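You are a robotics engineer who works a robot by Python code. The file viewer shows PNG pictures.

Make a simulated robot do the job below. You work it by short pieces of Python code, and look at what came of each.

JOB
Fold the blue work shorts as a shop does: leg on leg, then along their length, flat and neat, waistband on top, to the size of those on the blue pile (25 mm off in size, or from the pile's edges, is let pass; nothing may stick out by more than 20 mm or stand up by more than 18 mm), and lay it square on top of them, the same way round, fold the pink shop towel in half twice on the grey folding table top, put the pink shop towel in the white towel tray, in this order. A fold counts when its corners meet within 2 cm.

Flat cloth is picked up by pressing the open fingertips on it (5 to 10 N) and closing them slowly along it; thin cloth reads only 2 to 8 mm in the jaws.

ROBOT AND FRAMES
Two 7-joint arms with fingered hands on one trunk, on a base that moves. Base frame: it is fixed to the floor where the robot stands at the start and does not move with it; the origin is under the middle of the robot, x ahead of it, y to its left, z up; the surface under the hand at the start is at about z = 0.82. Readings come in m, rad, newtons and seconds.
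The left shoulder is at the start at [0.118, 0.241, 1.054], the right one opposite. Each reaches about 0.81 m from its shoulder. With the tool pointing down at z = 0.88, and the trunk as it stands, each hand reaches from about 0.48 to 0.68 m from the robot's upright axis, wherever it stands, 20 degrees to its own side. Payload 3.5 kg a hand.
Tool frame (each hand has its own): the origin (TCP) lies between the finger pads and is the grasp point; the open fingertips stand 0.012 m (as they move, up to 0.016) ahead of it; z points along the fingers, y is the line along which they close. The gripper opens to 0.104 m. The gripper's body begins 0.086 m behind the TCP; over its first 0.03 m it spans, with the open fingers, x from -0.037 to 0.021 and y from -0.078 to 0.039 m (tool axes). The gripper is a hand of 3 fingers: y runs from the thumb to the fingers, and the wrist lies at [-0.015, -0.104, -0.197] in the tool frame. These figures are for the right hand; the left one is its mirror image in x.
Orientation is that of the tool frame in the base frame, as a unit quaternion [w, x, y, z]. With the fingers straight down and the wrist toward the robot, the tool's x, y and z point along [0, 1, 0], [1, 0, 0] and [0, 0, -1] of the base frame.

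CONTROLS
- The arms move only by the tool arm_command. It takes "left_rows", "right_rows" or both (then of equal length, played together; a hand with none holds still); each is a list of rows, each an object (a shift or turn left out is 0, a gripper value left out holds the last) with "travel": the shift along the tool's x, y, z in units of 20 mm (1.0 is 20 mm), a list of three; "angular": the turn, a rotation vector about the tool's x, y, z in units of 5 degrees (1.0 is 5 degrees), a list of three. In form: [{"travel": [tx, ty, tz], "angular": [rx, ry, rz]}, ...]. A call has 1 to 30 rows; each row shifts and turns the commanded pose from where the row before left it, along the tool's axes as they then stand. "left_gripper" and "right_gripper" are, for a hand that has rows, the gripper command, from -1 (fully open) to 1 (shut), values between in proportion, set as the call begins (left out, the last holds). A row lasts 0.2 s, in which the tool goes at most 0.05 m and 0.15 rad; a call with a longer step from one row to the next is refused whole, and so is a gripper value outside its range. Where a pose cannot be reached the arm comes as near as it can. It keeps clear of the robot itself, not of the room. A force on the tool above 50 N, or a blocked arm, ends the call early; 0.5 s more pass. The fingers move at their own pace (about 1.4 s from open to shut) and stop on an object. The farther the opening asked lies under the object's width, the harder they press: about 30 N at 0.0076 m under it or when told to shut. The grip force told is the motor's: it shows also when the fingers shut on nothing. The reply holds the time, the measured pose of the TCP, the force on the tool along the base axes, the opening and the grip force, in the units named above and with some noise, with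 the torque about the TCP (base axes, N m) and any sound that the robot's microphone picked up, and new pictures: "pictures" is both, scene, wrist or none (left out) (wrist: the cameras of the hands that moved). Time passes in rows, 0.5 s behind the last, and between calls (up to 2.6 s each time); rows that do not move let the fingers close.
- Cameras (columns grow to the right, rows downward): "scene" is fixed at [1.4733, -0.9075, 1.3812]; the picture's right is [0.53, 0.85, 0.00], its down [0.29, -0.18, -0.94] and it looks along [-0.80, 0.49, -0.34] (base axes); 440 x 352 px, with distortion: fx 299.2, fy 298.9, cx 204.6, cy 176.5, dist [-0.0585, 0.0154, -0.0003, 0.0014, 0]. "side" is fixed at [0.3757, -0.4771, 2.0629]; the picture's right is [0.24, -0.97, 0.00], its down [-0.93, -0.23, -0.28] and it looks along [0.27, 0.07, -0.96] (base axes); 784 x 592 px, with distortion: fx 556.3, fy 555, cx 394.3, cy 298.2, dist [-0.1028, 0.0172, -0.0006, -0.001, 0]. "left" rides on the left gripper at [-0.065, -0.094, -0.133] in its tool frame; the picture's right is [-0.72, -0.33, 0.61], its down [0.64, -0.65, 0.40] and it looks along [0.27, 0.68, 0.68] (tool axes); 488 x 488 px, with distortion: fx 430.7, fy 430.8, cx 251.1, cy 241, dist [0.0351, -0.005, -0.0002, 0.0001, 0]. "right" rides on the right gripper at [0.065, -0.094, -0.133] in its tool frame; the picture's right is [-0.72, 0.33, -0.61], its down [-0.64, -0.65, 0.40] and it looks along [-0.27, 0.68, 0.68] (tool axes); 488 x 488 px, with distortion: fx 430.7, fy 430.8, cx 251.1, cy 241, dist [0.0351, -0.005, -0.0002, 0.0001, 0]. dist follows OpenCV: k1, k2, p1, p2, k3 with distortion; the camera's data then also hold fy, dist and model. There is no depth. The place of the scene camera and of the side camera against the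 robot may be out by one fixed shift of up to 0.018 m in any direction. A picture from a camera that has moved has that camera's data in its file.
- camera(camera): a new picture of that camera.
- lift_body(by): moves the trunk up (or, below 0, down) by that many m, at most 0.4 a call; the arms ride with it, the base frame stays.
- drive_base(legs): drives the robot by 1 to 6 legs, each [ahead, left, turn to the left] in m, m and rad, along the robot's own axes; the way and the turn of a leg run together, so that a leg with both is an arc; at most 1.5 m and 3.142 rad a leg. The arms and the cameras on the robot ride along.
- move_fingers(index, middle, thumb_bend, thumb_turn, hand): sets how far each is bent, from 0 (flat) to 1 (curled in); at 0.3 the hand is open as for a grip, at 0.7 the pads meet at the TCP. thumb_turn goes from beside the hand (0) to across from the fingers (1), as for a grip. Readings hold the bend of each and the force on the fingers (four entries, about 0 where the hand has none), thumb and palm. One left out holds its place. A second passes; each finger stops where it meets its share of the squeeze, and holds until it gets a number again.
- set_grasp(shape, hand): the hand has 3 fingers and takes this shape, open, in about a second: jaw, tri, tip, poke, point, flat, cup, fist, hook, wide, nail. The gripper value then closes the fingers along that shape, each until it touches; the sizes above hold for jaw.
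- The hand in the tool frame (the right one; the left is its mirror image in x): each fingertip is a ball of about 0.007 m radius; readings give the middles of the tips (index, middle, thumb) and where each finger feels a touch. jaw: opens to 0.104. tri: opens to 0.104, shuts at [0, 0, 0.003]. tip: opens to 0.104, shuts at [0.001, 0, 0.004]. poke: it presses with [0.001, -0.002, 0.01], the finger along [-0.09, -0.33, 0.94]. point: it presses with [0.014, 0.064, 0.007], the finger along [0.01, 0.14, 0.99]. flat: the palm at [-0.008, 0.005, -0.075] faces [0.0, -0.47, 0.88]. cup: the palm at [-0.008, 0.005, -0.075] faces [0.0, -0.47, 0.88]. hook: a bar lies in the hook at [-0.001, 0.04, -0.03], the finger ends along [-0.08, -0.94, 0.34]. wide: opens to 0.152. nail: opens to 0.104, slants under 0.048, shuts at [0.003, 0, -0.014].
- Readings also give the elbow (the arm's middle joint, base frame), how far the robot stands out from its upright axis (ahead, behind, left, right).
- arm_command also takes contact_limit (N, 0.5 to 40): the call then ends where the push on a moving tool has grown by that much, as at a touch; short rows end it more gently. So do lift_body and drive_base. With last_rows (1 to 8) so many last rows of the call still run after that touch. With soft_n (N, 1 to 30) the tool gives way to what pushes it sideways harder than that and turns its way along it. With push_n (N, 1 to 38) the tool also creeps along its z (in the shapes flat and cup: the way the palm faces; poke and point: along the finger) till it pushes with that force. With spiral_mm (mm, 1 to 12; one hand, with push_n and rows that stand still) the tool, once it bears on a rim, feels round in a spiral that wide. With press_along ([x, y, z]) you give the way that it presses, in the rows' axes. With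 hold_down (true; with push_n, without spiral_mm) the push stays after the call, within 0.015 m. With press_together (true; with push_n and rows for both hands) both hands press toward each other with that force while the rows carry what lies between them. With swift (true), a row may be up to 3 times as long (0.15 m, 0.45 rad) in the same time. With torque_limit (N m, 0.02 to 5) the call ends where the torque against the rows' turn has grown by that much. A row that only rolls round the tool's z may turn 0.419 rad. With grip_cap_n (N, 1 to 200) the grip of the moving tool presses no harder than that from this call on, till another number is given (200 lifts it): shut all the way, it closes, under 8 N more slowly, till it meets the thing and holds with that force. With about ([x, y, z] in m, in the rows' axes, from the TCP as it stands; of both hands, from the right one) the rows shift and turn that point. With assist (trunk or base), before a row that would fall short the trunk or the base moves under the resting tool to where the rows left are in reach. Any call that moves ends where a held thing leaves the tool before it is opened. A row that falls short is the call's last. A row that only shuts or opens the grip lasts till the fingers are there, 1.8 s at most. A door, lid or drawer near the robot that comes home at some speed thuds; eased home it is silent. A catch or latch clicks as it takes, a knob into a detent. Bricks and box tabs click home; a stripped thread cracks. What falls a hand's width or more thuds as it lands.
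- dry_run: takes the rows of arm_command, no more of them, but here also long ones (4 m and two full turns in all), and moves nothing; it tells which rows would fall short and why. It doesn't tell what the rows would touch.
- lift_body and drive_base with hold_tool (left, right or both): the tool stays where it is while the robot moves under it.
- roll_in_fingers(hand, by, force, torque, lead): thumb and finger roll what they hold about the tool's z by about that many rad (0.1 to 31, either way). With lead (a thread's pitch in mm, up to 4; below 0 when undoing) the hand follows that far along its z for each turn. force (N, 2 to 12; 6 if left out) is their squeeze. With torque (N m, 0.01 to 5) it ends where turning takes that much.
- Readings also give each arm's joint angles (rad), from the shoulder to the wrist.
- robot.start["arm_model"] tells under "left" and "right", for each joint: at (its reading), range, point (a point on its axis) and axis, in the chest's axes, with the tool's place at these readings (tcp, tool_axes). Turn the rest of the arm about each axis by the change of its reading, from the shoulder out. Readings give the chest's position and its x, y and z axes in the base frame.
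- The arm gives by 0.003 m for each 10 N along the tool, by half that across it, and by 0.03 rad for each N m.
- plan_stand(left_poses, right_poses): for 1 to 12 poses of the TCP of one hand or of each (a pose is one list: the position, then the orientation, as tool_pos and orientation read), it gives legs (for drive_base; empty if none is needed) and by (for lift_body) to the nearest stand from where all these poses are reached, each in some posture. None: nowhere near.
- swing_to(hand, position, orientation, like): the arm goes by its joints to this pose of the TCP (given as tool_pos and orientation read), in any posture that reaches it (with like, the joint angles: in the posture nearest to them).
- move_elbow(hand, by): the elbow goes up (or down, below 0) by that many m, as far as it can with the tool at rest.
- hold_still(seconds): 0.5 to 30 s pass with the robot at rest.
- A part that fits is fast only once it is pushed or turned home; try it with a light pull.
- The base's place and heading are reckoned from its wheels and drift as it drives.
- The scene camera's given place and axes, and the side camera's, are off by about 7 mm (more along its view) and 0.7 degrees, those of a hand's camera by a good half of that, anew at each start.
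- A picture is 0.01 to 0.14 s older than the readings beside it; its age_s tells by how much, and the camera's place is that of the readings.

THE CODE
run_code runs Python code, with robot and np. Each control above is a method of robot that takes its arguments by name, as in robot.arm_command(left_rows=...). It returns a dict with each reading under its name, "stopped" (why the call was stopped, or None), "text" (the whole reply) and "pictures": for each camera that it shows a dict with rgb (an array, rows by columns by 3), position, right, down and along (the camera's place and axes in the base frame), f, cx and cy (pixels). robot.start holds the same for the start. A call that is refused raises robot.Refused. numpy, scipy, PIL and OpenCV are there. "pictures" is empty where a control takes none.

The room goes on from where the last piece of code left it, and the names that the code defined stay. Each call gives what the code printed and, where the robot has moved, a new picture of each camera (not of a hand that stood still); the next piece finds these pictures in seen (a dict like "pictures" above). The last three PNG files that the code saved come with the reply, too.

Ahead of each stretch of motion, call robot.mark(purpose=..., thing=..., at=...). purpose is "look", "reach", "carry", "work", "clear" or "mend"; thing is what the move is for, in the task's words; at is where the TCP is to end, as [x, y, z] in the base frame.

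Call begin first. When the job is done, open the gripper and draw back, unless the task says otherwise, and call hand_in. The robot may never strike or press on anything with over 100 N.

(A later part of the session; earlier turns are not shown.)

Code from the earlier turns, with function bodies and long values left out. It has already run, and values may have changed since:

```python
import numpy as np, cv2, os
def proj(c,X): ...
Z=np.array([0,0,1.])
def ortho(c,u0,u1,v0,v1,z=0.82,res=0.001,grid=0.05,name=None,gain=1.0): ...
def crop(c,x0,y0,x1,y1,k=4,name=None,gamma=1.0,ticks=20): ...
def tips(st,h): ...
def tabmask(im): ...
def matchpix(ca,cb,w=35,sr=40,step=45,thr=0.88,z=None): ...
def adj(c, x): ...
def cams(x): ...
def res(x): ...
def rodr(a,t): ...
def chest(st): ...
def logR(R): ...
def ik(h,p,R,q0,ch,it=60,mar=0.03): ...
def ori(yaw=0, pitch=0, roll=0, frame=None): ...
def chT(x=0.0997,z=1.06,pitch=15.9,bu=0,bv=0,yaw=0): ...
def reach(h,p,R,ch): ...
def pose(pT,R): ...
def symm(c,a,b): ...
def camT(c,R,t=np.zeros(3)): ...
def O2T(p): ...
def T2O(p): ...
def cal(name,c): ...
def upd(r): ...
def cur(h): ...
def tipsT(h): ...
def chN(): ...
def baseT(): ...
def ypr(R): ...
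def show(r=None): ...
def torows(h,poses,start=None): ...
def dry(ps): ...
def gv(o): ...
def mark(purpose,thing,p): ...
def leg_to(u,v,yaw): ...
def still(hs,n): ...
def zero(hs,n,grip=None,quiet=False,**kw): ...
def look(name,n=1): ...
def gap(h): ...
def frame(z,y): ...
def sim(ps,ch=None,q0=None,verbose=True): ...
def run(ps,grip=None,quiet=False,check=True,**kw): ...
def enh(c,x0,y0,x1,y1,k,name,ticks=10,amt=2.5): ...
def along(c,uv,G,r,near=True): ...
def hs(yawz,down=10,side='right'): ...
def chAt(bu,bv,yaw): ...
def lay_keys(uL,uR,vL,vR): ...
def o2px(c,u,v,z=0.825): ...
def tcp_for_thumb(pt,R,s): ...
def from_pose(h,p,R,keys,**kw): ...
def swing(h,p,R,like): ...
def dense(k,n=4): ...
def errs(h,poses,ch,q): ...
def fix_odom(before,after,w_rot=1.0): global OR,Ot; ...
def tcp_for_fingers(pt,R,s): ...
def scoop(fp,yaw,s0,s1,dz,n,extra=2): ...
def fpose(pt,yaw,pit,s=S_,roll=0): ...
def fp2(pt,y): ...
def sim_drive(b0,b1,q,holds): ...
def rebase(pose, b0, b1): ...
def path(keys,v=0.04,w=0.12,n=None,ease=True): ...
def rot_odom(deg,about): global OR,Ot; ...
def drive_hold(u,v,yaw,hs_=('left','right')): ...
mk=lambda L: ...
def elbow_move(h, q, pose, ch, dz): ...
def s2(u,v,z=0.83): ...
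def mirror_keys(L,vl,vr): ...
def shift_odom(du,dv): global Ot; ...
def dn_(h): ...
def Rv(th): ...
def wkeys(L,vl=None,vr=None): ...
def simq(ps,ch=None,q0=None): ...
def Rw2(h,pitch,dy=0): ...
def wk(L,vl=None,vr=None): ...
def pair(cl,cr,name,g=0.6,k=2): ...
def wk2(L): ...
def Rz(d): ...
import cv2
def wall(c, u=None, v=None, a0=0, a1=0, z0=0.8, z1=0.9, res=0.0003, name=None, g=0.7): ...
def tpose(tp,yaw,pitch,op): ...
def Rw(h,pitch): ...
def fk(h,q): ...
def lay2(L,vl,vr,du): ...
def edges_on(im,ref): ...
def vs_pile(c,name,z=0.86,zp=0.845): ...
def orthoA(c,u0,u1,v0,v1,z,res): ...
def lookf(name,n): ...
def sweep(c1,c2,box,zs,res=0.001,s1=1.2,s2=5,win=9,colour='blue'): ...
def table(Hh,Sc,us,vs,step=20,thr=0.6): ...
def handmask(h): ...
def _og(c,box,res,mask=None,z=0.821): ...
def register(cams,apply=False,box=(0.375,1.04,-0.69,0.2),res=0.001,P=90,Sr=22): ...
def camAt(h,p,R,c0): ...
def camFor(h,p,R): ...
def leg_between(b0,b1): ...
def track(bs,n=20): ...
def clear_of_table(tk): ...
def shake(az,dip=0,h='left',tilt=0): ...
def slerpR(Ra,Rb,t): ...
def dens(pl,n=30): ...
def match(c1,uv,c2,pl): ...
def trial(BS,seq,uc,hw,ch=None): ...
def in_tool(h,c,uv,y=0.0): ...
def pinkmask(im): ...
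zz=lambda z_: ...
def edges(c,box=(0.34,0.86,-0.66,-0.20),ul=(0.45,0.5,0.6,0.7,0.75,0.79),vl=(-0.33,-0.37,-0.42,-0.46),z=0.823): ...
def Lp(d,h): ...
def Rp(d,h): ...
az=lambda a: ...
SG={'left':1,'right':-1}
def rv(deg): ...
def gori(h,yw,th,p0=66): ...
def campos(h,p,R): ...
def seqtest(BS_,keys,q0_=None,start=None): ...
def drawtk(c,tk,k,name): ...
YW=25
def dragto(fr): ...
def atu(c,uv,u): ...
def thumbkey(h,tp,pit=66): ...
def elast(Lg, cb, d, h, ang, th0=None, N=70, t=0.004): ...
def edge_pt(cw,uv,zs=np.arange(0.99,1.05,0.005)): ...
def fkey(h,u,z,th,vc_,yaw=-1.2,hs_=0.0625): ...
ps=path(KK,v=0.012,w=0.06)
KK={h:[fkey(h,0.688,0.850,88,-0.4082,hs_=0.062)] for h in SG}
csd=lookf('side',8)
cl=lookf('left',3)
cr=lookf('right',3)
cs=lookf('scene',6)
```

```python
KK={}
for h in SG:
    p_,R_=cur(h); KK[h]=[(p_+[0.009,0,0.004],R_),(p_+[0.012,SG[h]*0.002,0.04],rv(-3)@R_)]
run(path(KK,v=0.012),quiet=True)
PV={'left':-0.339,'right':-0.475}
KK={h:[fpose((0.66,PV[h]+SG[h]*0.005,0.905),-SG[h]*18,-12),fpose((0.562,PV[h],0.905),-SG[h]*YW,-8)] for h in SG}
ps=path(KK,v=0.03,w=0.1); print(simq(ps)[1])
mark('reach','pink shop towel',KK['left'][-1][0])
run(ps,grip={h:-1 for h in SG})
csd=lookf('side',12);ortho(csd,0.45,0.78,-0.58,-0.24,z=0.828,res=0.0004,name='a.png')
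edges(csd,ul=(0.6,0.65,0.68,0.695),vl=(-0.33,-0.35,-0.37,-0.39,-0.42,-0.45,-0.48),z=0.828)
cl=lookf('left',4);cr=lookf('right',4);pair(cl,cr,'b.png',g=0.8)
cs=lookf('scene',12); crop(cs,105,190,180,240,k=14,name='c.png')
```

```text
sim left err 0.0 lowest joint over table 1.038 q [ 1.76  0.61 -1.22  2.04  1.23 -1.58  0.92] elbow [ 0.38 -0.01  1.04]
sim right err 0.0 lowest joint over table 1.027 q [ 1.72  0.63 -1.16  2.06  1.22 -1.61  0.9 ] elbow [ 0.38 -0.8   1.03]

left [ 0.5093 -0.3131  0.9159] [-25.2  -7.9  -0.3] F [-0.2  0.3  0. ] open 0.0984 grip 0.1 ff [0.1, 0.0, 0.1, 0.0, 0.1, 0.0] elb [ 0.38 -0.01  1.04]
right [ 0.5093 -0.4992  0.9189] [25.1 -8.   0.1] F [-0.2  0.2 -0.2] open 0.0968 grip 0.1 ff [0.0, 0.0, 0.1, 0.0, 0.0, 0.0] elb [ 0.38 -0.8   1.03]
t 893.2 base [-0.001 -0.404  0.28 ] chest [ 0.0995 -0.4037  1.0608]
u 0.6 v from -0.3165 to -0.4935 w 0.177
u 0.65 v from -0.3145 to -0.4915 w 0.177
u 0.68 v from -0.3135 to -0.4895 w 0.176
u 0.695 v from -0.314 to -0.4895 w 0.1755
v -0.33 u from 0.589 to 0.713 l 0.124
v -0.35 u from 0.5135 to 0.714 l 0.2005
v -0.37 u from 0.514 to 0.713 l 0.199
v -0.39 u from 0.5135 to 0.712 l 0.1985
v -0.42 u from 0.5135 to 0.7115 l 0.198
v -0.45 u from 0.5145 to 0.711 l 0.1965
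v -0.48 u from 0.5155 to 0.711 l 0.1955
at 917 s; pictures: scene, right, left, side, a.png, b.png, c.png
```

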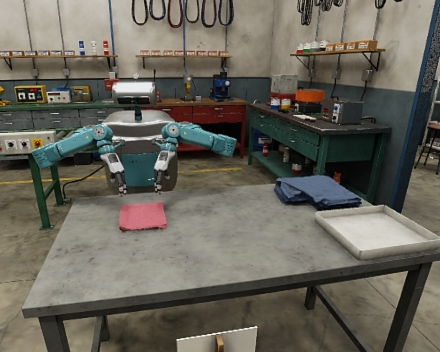

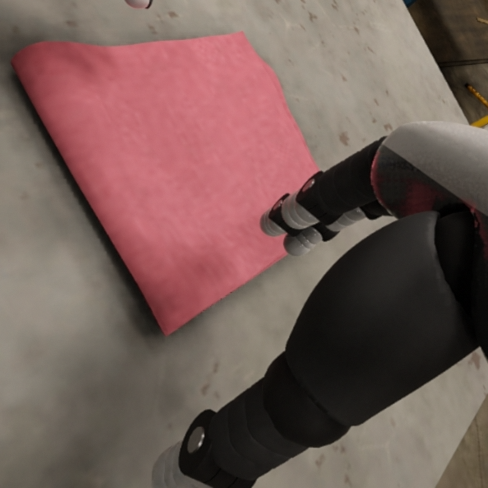

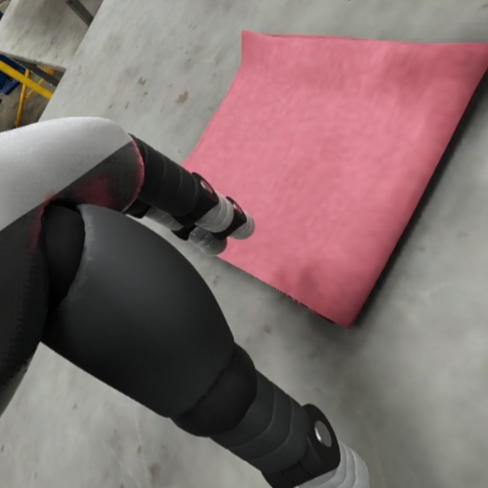

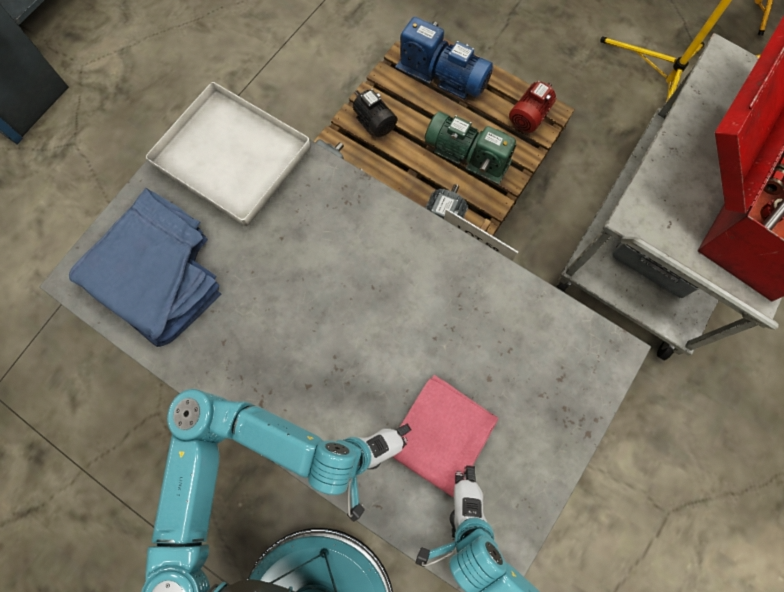

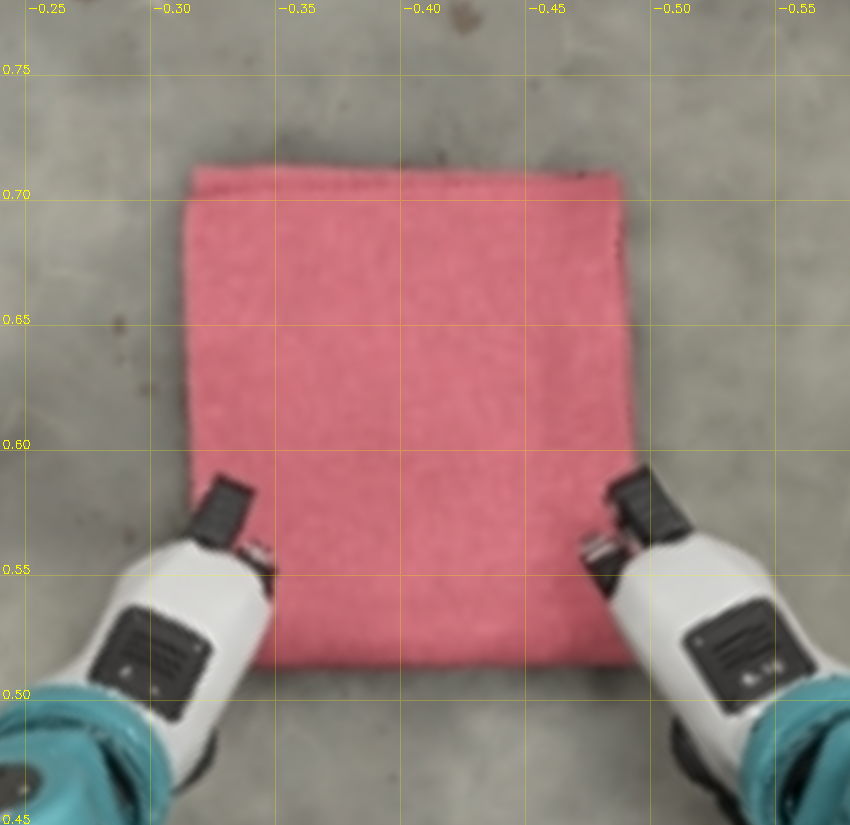

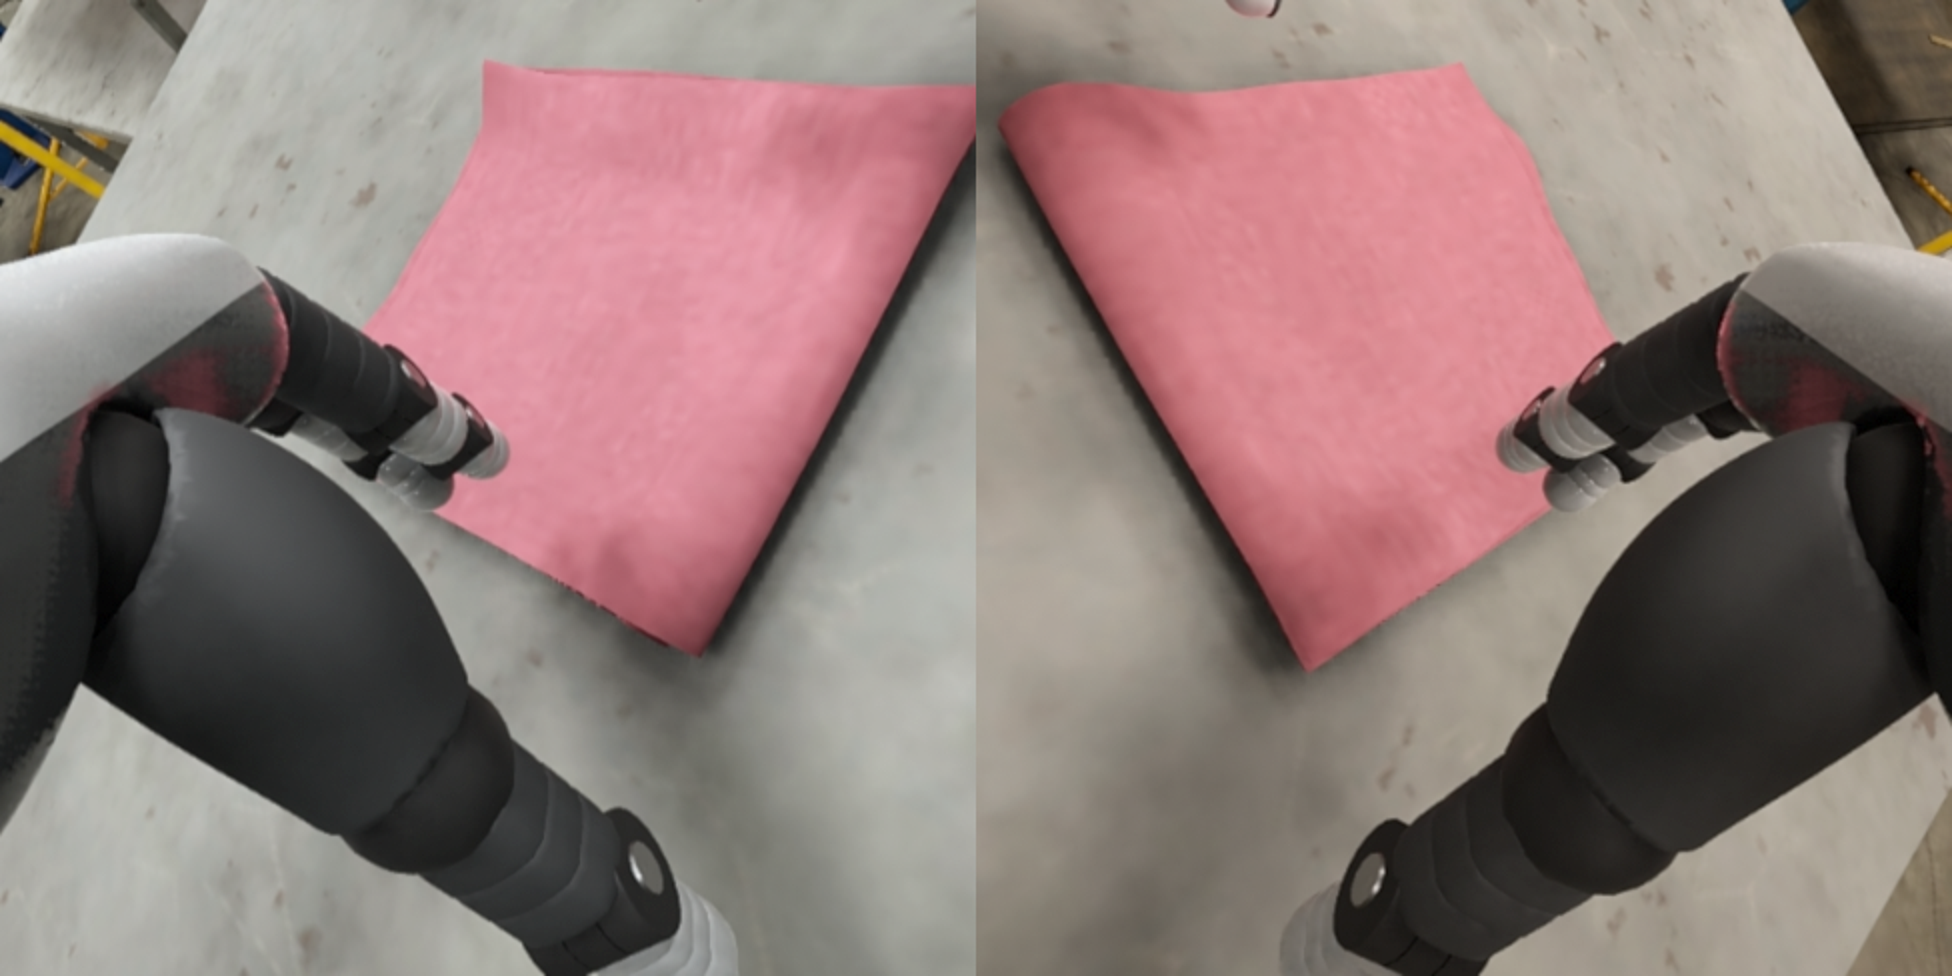

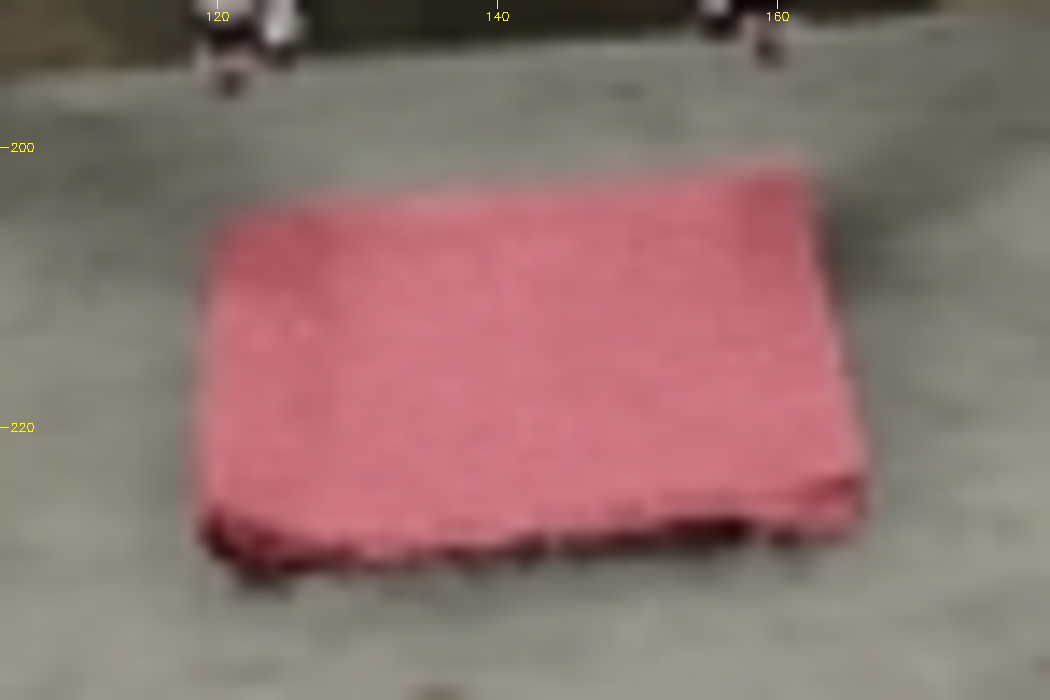

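```python
cs=lookf('scene',40); csd=lookf('side',30); cl=lookf('left',10); cr=lookf('right',10)
def sharp(c,amt=1.2,s=1.0):
    d=dict(c); f=c['rgbf']; d['rgbf']=f+amt*(f-cv2.GaussianBlur(f,(0,0),s)); d['rgb']=np.clip(d['rgbf'],0,255).astype(np.uint8); return d
crop(sharp(cs,0.8),145,215,172,235,k=36,name='a.png',ticks=2)
ortho(sharp(csd,0.8),0.66,0.74,-0.51,-0.29,z=0.828,res=0.00015,grid=0.01,name='b.png')
crop(sharp(cr,1.0,1.5),170,20,330,180,k=7,name='c.png')
for nm,P_ in (('A',(0.701,-0.313,0.832)),('B',(0.713,-0.317,0.829)),('C',(0.701,-0.319,0.825)),('D',(0.707,-0.330,0.822)),('D+',(0.712,-0.330,0.822))): print(nm,proj(cs,np.array([P_])).round(1),proj(cr,np.array([P_])).round(1))
```

```text
A [[166.6 223.2]] [[239.2  27.5]]
B [[165.8 225.6]] [[249.3  33.4]]
C [[165. 225.]] [[238.1  39.6]]
D [[162.2 226.8]] [[247.2  52.9]]
D+ [[162.3 227.5]] [[251.2  52.4]]
at 981 s; pictures: a.png, b.png, c.png
```

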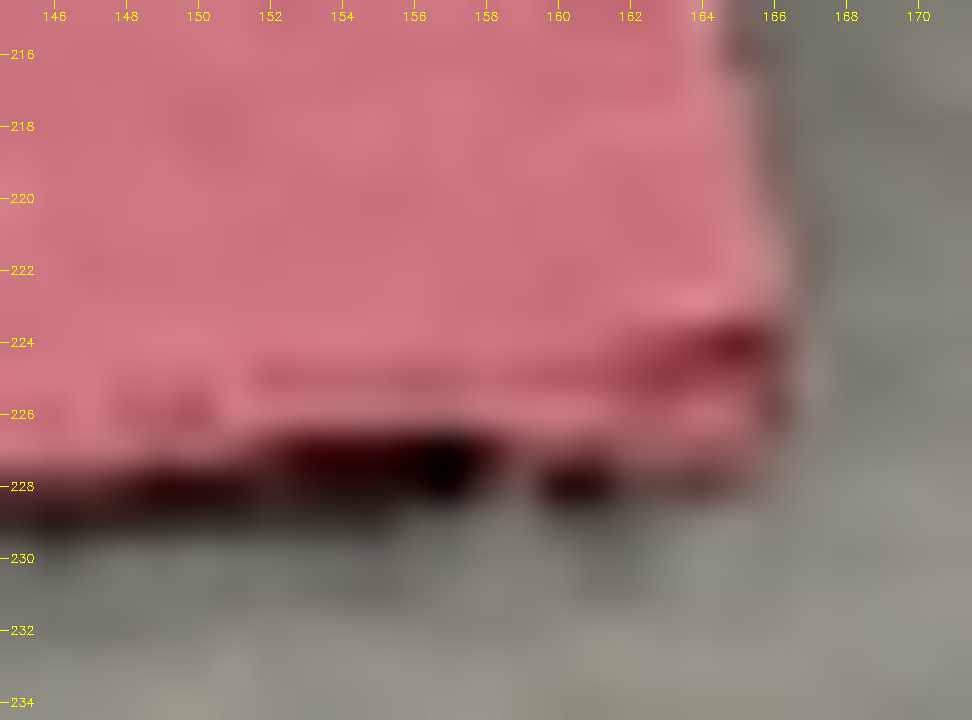

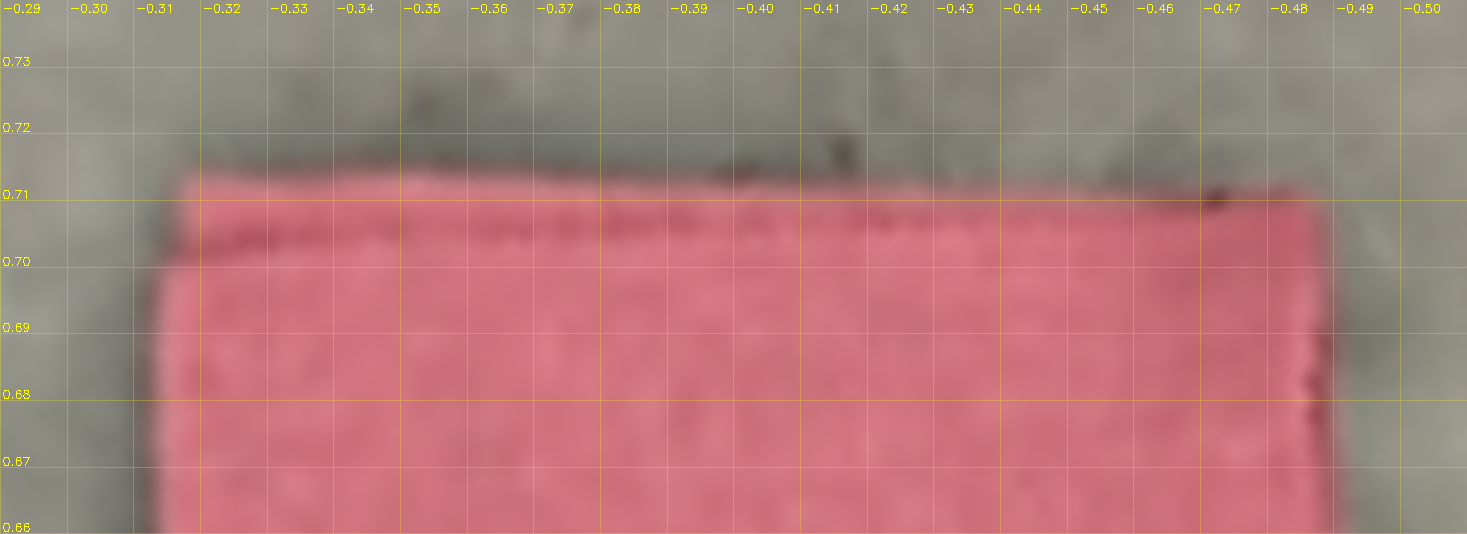

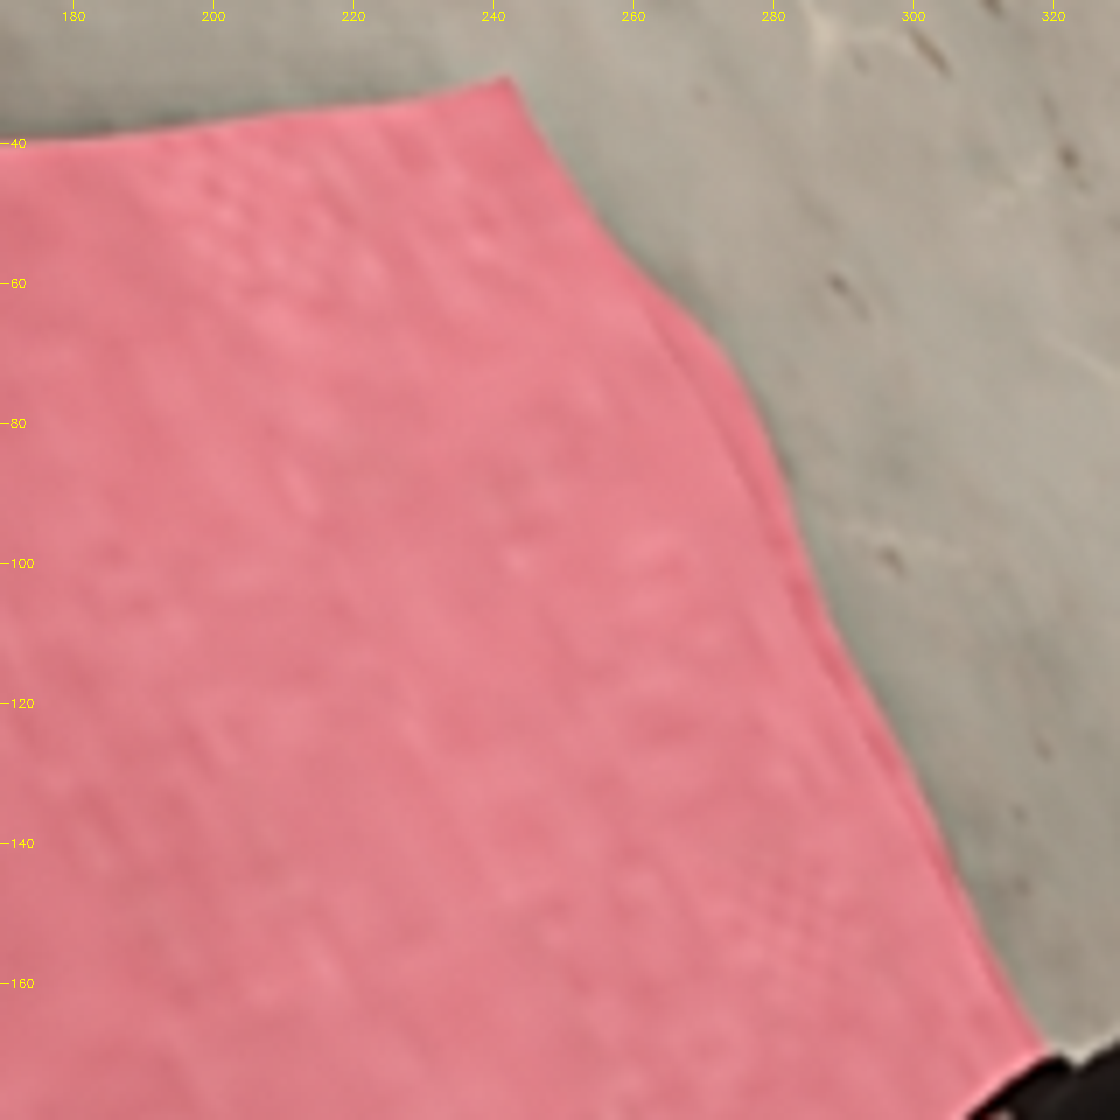

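```python
Hh,Sc,us,vs=sweep(cl,cr,(0.505,0.72,-0.50,-0.31),np.arange(0.820,0.856,0.001),colour='pink',s1=0.8,s2=4,win=7)
table(Hh,Sc,us,vs,step=15,thr=0.45)
Hh,Sc,us,vs=sweep(cl,csd,(0.505,0.72,-0.50,-0.31),np.arange(0.820,0.856,0.001),colour='pink',s1=1.5,s2=6,win=10)
table(Hh,Sc,us,vs,step=15,thr=0.45)
Hh,Sc,us,vs=sweep(cr,csd,(0.505,0.72,-0.50,-0.31),np.arange(0.820,0.856,0.001),colour='pink',s1=1.5,s2=6,win=10)
table(Hh,Sc,us,vs,step=15,thr=0.45)
o=register({'left':cl,'right':cr},P=60,Sr=12)
crop(sharp(cl,1.0,1.5),170,15,400,180,k=6,name='a.png')
```

```text
-0.32 -0.34 -0.35 -0.37 -0.38 -0.40 -0.41 -0.43 -0.44 -0.46 -0.47 -0.49
0.71     .    .    .    .  828  827  826  826    .    .    .    .
0.69     .    .    .    .    .  827  827  826    .    .    .    .
0.68     .    .    .    .    .  826  826  826    .    .    .    .
0.66     .    .    .    .    .  825  825  824    .    .    .    .
0.65     .    .    .    .  825  825  825  825    .    .    .    .
0.63     .    .    .    .  825  825  825  824    .    .    .    .
0.62     .    .    .    .  824  825  825  824  824    .    .    .
0.60   828  825  824  825  824  824  825  824  824  825    .  833
0.59   829  828  826  825  824  824  825  824  824  826  830  833
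0.57   831  831  828  827  826  826  826  825  825  828  831  833
0.56   834  834  831  829  829  828  827  827  828  830  832  833
0.54   838  841  837  834  832  832  831  831  832  833  835  833
0.53   837  820  838  838  822  838  837  837  839  838  839  836
0.51     .  827  831  838  831  836  837  835  835  838  840    .
      -0.32 -0.34 -0.35 -0.37 -0.38 -0.40 -0.41 -0.43 -0.44 -0.46 -0.47 -0.49
0.71     .    .    .    .    .  829  828  827  826    .    .    .
0.69     .    .    .    .    .  829  829  829  828  829    .    .
0.68     .    .    .    .    .  828  827  828  828  828  854  842
0.66     .    .    .    .    .  827  826  826  827  828  856  838
0.65     .    .    .    .    .  827  827  826  827  828  836  838
0.63     .    .    .    .    .  827  827  826  827  827  836  838
0.62     .    .    .    .  826  827  826  827  827  827  836  839
0.60     .    .    .    .  826  826  826  827  826  827    .    .
0.59     .    .    .    .  827  827  826  826  826  827    .    .
0.57     .    .    .    .  827  827  827  827  827    .    .    .
0.56     .    .    .    .  829  830  830  829  829  830    .    .
0.54     .    .    .    .  833  836  835  834  834    .    .    .
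0.53     .    .  831  830  831  831  832  832  832  834  834    .
0.51     .    .    .  830  831  831  830  830  832  834  834    .
      -0.32 -0.34 -0.35 -0.37 -0.38 -0.40 -0.41 -0.43 -0.44 -0.46 -0.47 -0.49
0.71     .    .    .  833  831  830  829    .    .    .    .    .
0.69     .    .  833  833  831  830  830    .    .    .    .    .
0.68   830  829  829  829  827  826  827    .    .    .    .    .
0.66   828  829  828  827  826  826  826    .    .    .    .    .
0.65   829  828  827  826  826  826  826    .    .  825    .    .
0.63   829  829  827  826  826  826  826  826    .  830    .    .
0.62   829  829  828  826  826  826  826  826    .    .    .    .
0.60     .    .    .  826  826  826  826  826  825  825    .    .
0.59     .    .    .    .  827  826  826  825  826    .    .    .
0.57     .    .    .    .  828  827  826  826  827    .    .    .
0.56     .    .    .    .  830  829  829  829  829  831  839    .
0.54     .    .    .    .  833  835  835  835  836  836  837    .
0.53     .    .  833  833  833  833  834  834  836  836  837    .
0.51     .    .    .  832  833  833  832  833  834  836  837    .
left 5 at [ 0.872 -0.373] shift [0.002 0.002] sd [0.0012 0.0007]
right 9 at [ 0.853 -0.362] shift [0.    0.003] sd [0. 0.]
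centre [ 0.86  -0.366] du,dv [0.0005 0.0026] rot deg 0.34
at 981 s; pictures: a.png
```

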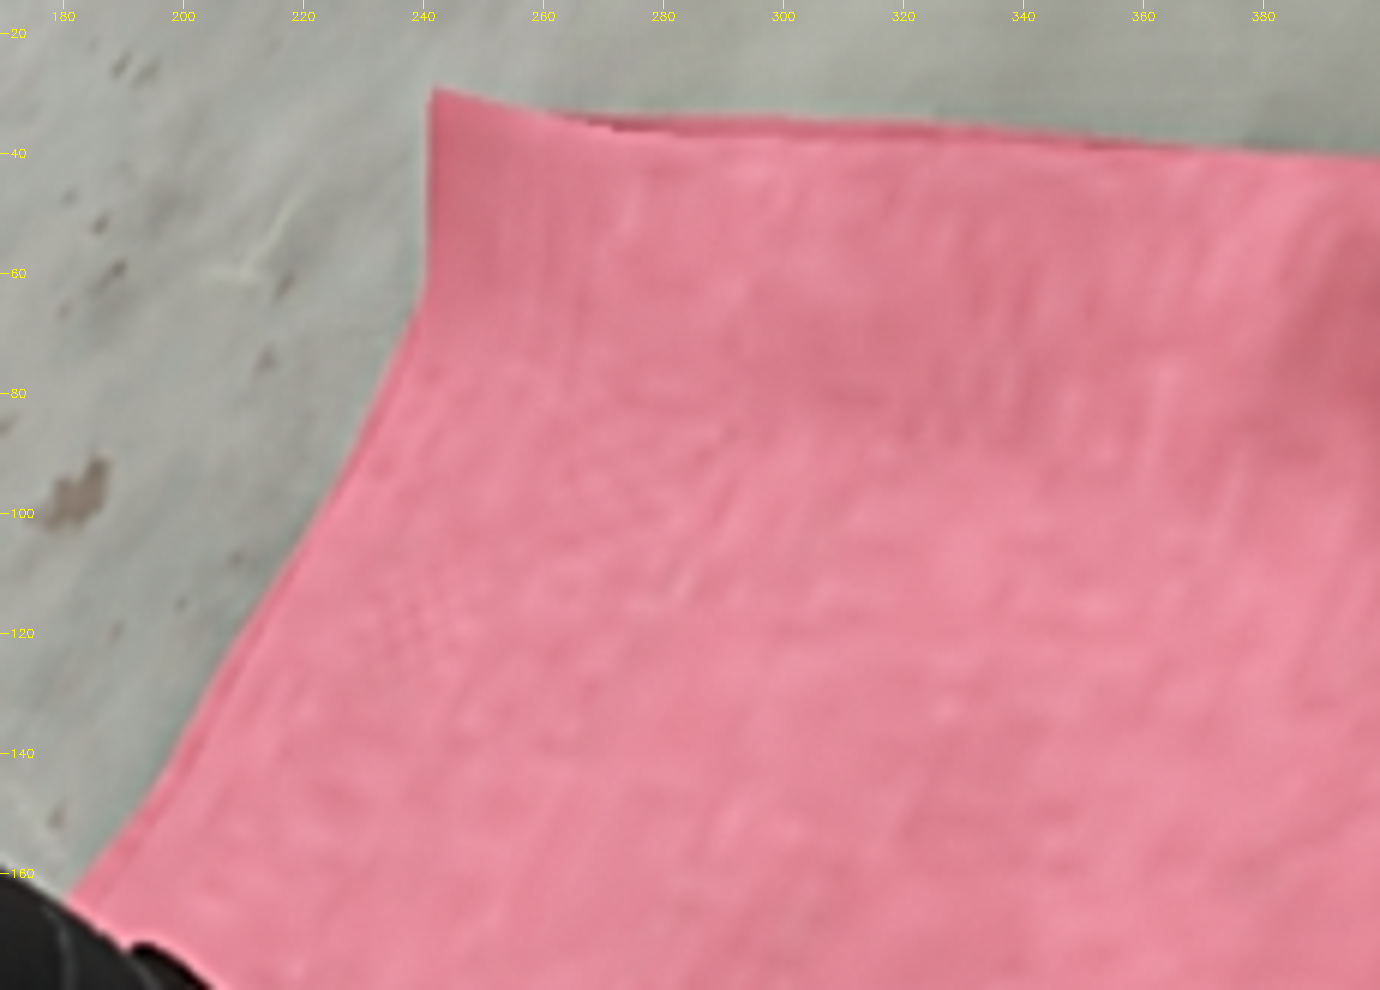

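```python
shift_odom(0.0005,0.0025)
CS0,CSD0,CL0_,CR0_=cs,csd,lookf('left',4),lookf('right',4)
k_=fpose((0.7125,-0.459,0.846),0,-12)
ps=path({'right':[fpose((0.67,-0.462,0.885),8,-11),k_]},v=0.025,w=0.1); print(simq(ps)[1])
mark('mend','pink shop towel',k_[0])
run(ps)
print(tipsT('right'))
cl=lookf('left',4);cr=lookf('right',6);pair(cl,cr,'a.png',g=0.8)
ortho(cr,0.66,0.74,-0.51,-0.29,z=0.829,res=0.00015,grid=0.01,name='b.png')
csd=lookf('side',6);ortho(csd,0.45,0.78,-0.58,-0.24,z=0.828,res=0.0005,name='c.png')
```

```text
sim right err 0.0 lowest joint over table 1.025 q [ 1.72  0.24 -1.28  1.26  1.01 -1.53  0.95] elbow [ 0.42 -0.69  1.02]

left [ 0.5099 -0.3107  0.9159] [-25.2  -8.1  -0.3] F [ 0.  -0.6  0.6] open 0.0984 grip 0.0 ff [0.0, 0.1, 0.0, 0.1, 0.1, 0.0] elb [ 0.38 -0.01  1.04]
right [ 0.6568 -0.4588  0.862 ] [  0.2 -12.1  -0.1] F [ 0.5 -0.5 -0.5] open 0.0968 grip 0.0 ff [0.0, 0.0, 0.0, 0.0, 0.1, 0.0] elb [ 0.42 -0.68  1.03]
t 991.1 base [-0.    -0.402  0.28 ] chest [ 0.0984 -0.4018  1.0606]
[[ 0.7111 -0.4534  0.8475]
 [ 0.7137 -0.4693  0.8454]
 [ 0.5991 -0.459   0.8742]]
at 1004 s; pictures: scene, right, side, a.png, b.png, c.png
```

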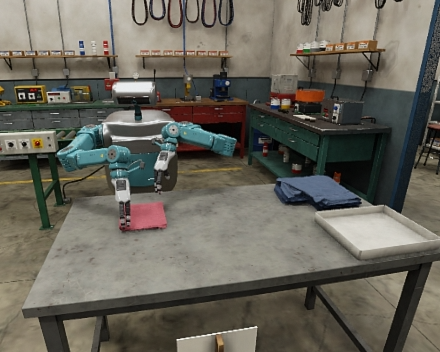

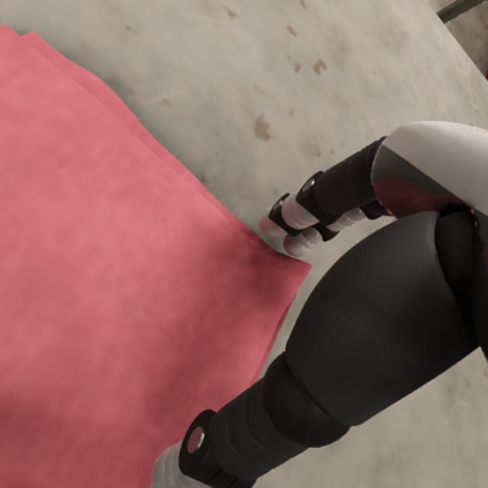

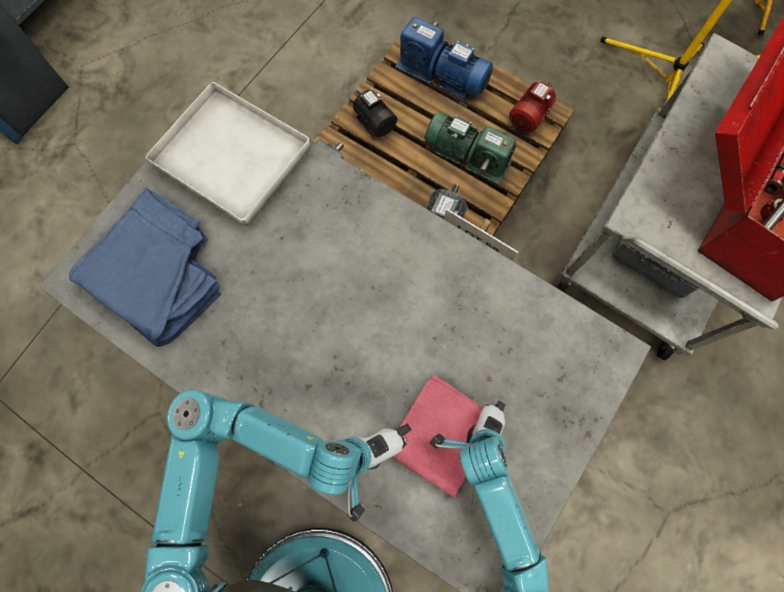

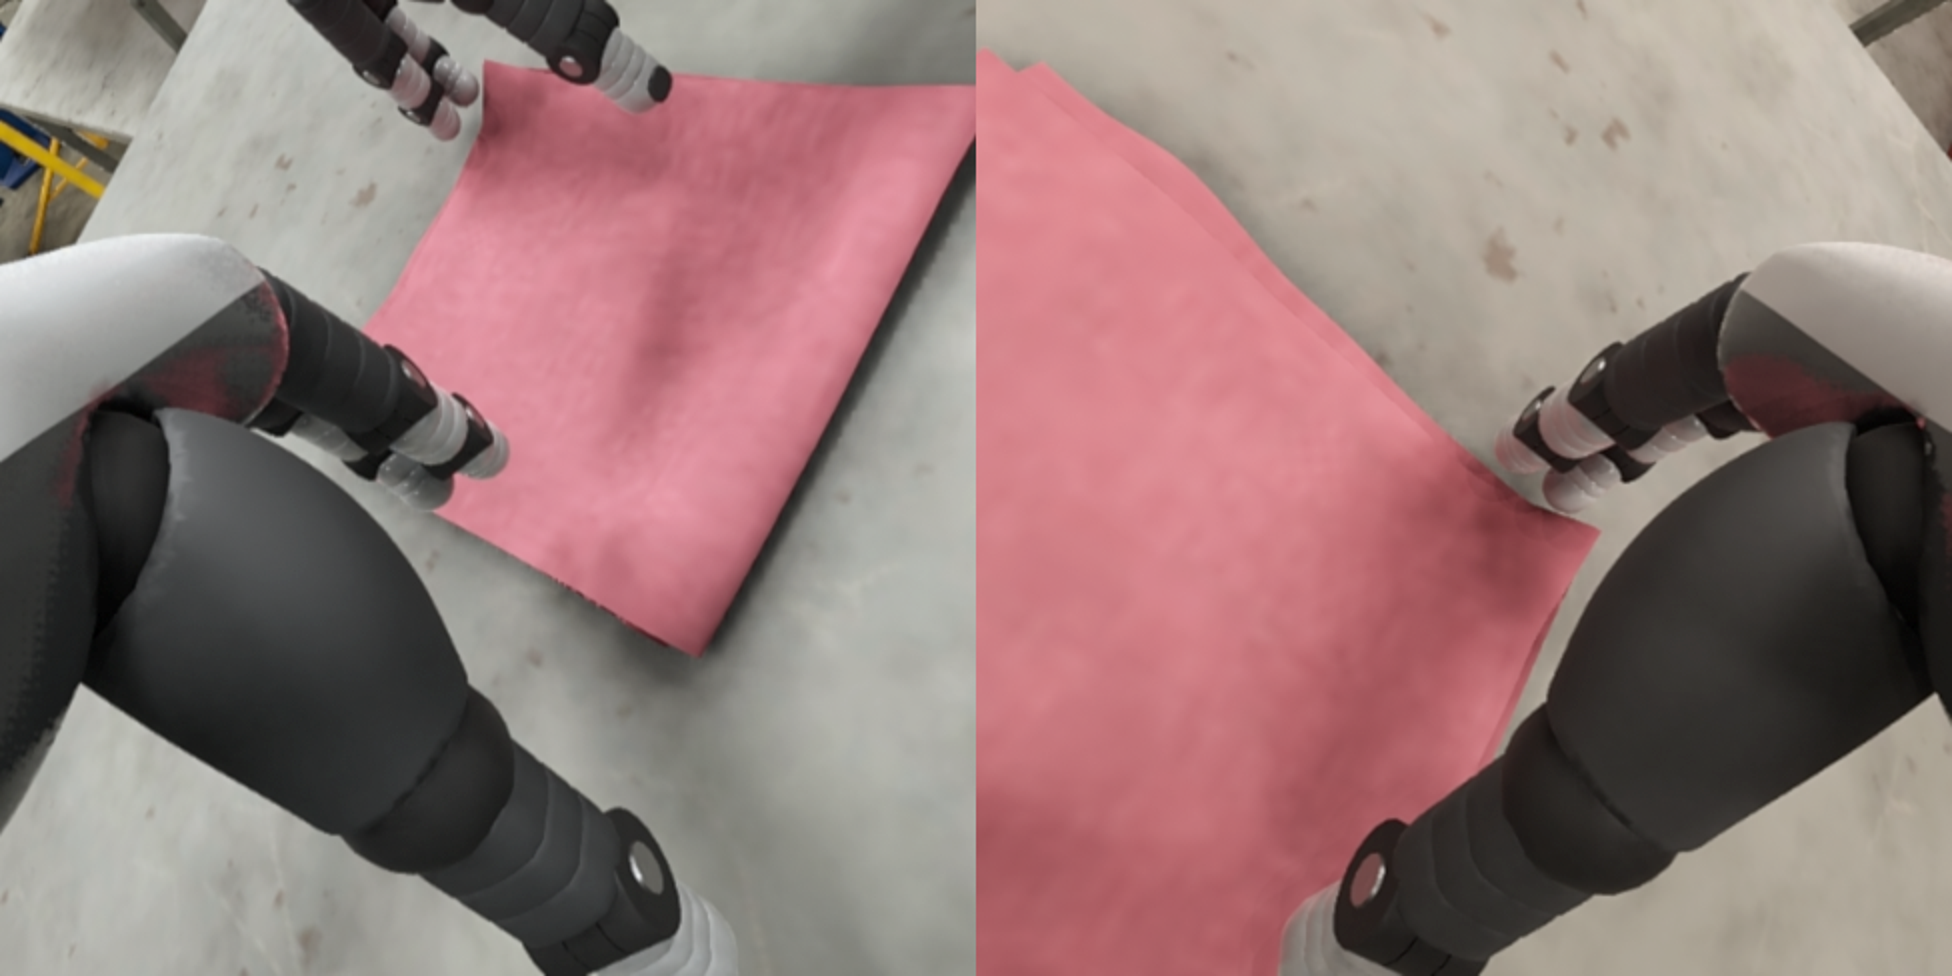

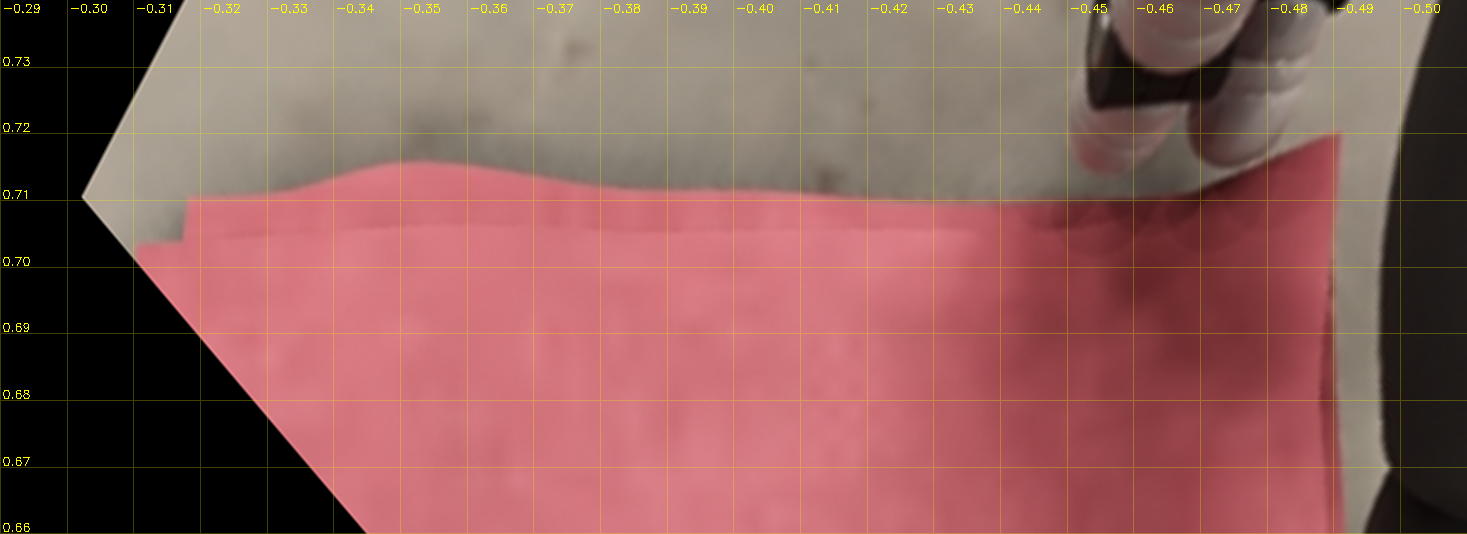

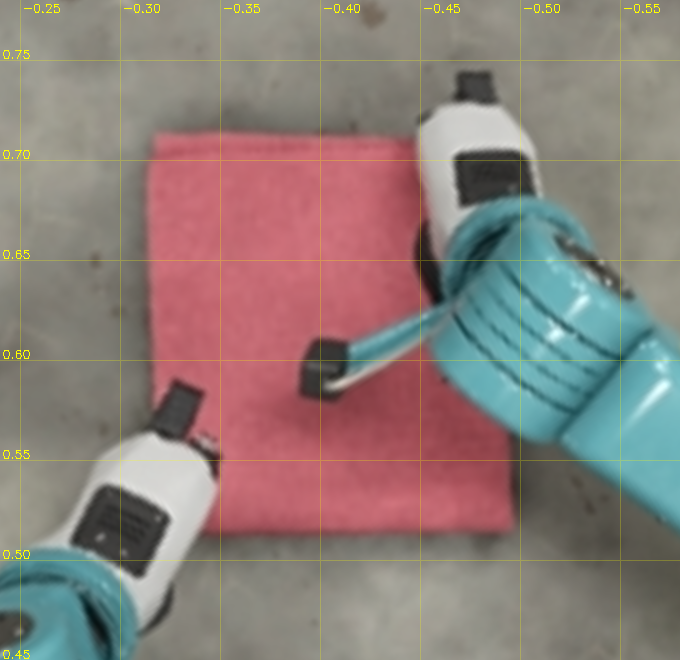

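```python
p_,R_=cur('right'); ft=tipsT('right')[:2].mean(0)
Q_=rodr(Z,np.radians(-6))@rodr(np.array([1.,0,0]),np.radians(-5))
print((Q_@(tipsT('right')-ft).T).T+ft)
tg=np.array([0.7108,-0.459,0.832])
k_=(tg+Q_@(p_-ft),Q_@R_)
mark('mend','pink shop towel',k_[0])
run(path({'right':[k_]},n=3),quiet=True)
zero(['right'],4,push_n=4,press_along=dn_('right'),hold_down=True)
print(tipsT('right'))
cl=lookf('left',4);cr=lookf('right',4);pair(cl,cr,'a.png',g=0.8)
ortho(cr,0.66,0.74,-0.51,-0.29,z=0.829,res=0.00015,grid=0.01,name='b.png')
cs=lookf('scene',6);crop(sharp(cs,0.8),112,212,172,238,k=24,name='c.png',ticks=4)
```

```text
[[ 0.7119 -0.4533  0.8468]
 [ 0.7128 -0.4695  0.8461]
 [ 0.6002 -0.4448  0.8739]]
left [ 0.5098 -0.3105  0.9158] [-25.2  -8.1  -0.3] F [-0.9  0.3 -0.1] open 0.0984 grip 0.1 ff [0.0, 0.1, 0.0, 0.0, 0.0, 0.0] elb [ 0.38 -0.01  1.04]
right [ 0.6567 -0.4498  0.8443] [ -7.3 -11.6  -4.9] F [ 0.  -0.1  1.2] open 0.0975 grip 0.1 ff [0.0, 0.1, 0.1, 0.0, 0.1, 0.0] elb [ 0.42 -0.65  1.02]
t 1008.0 base [-0.    -0.402  0.28 ] chest [ 0.0982 -0.4017  1.0607]
[[ 0.7126 -0.4518  0.8291]
 [ 0.7119 -0.468   0.8291]
 [ 0.5993 -0.4424  0.856 ]]
at 1019 s; pictures: scene, right, side, a.png, b.png, c.png
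```

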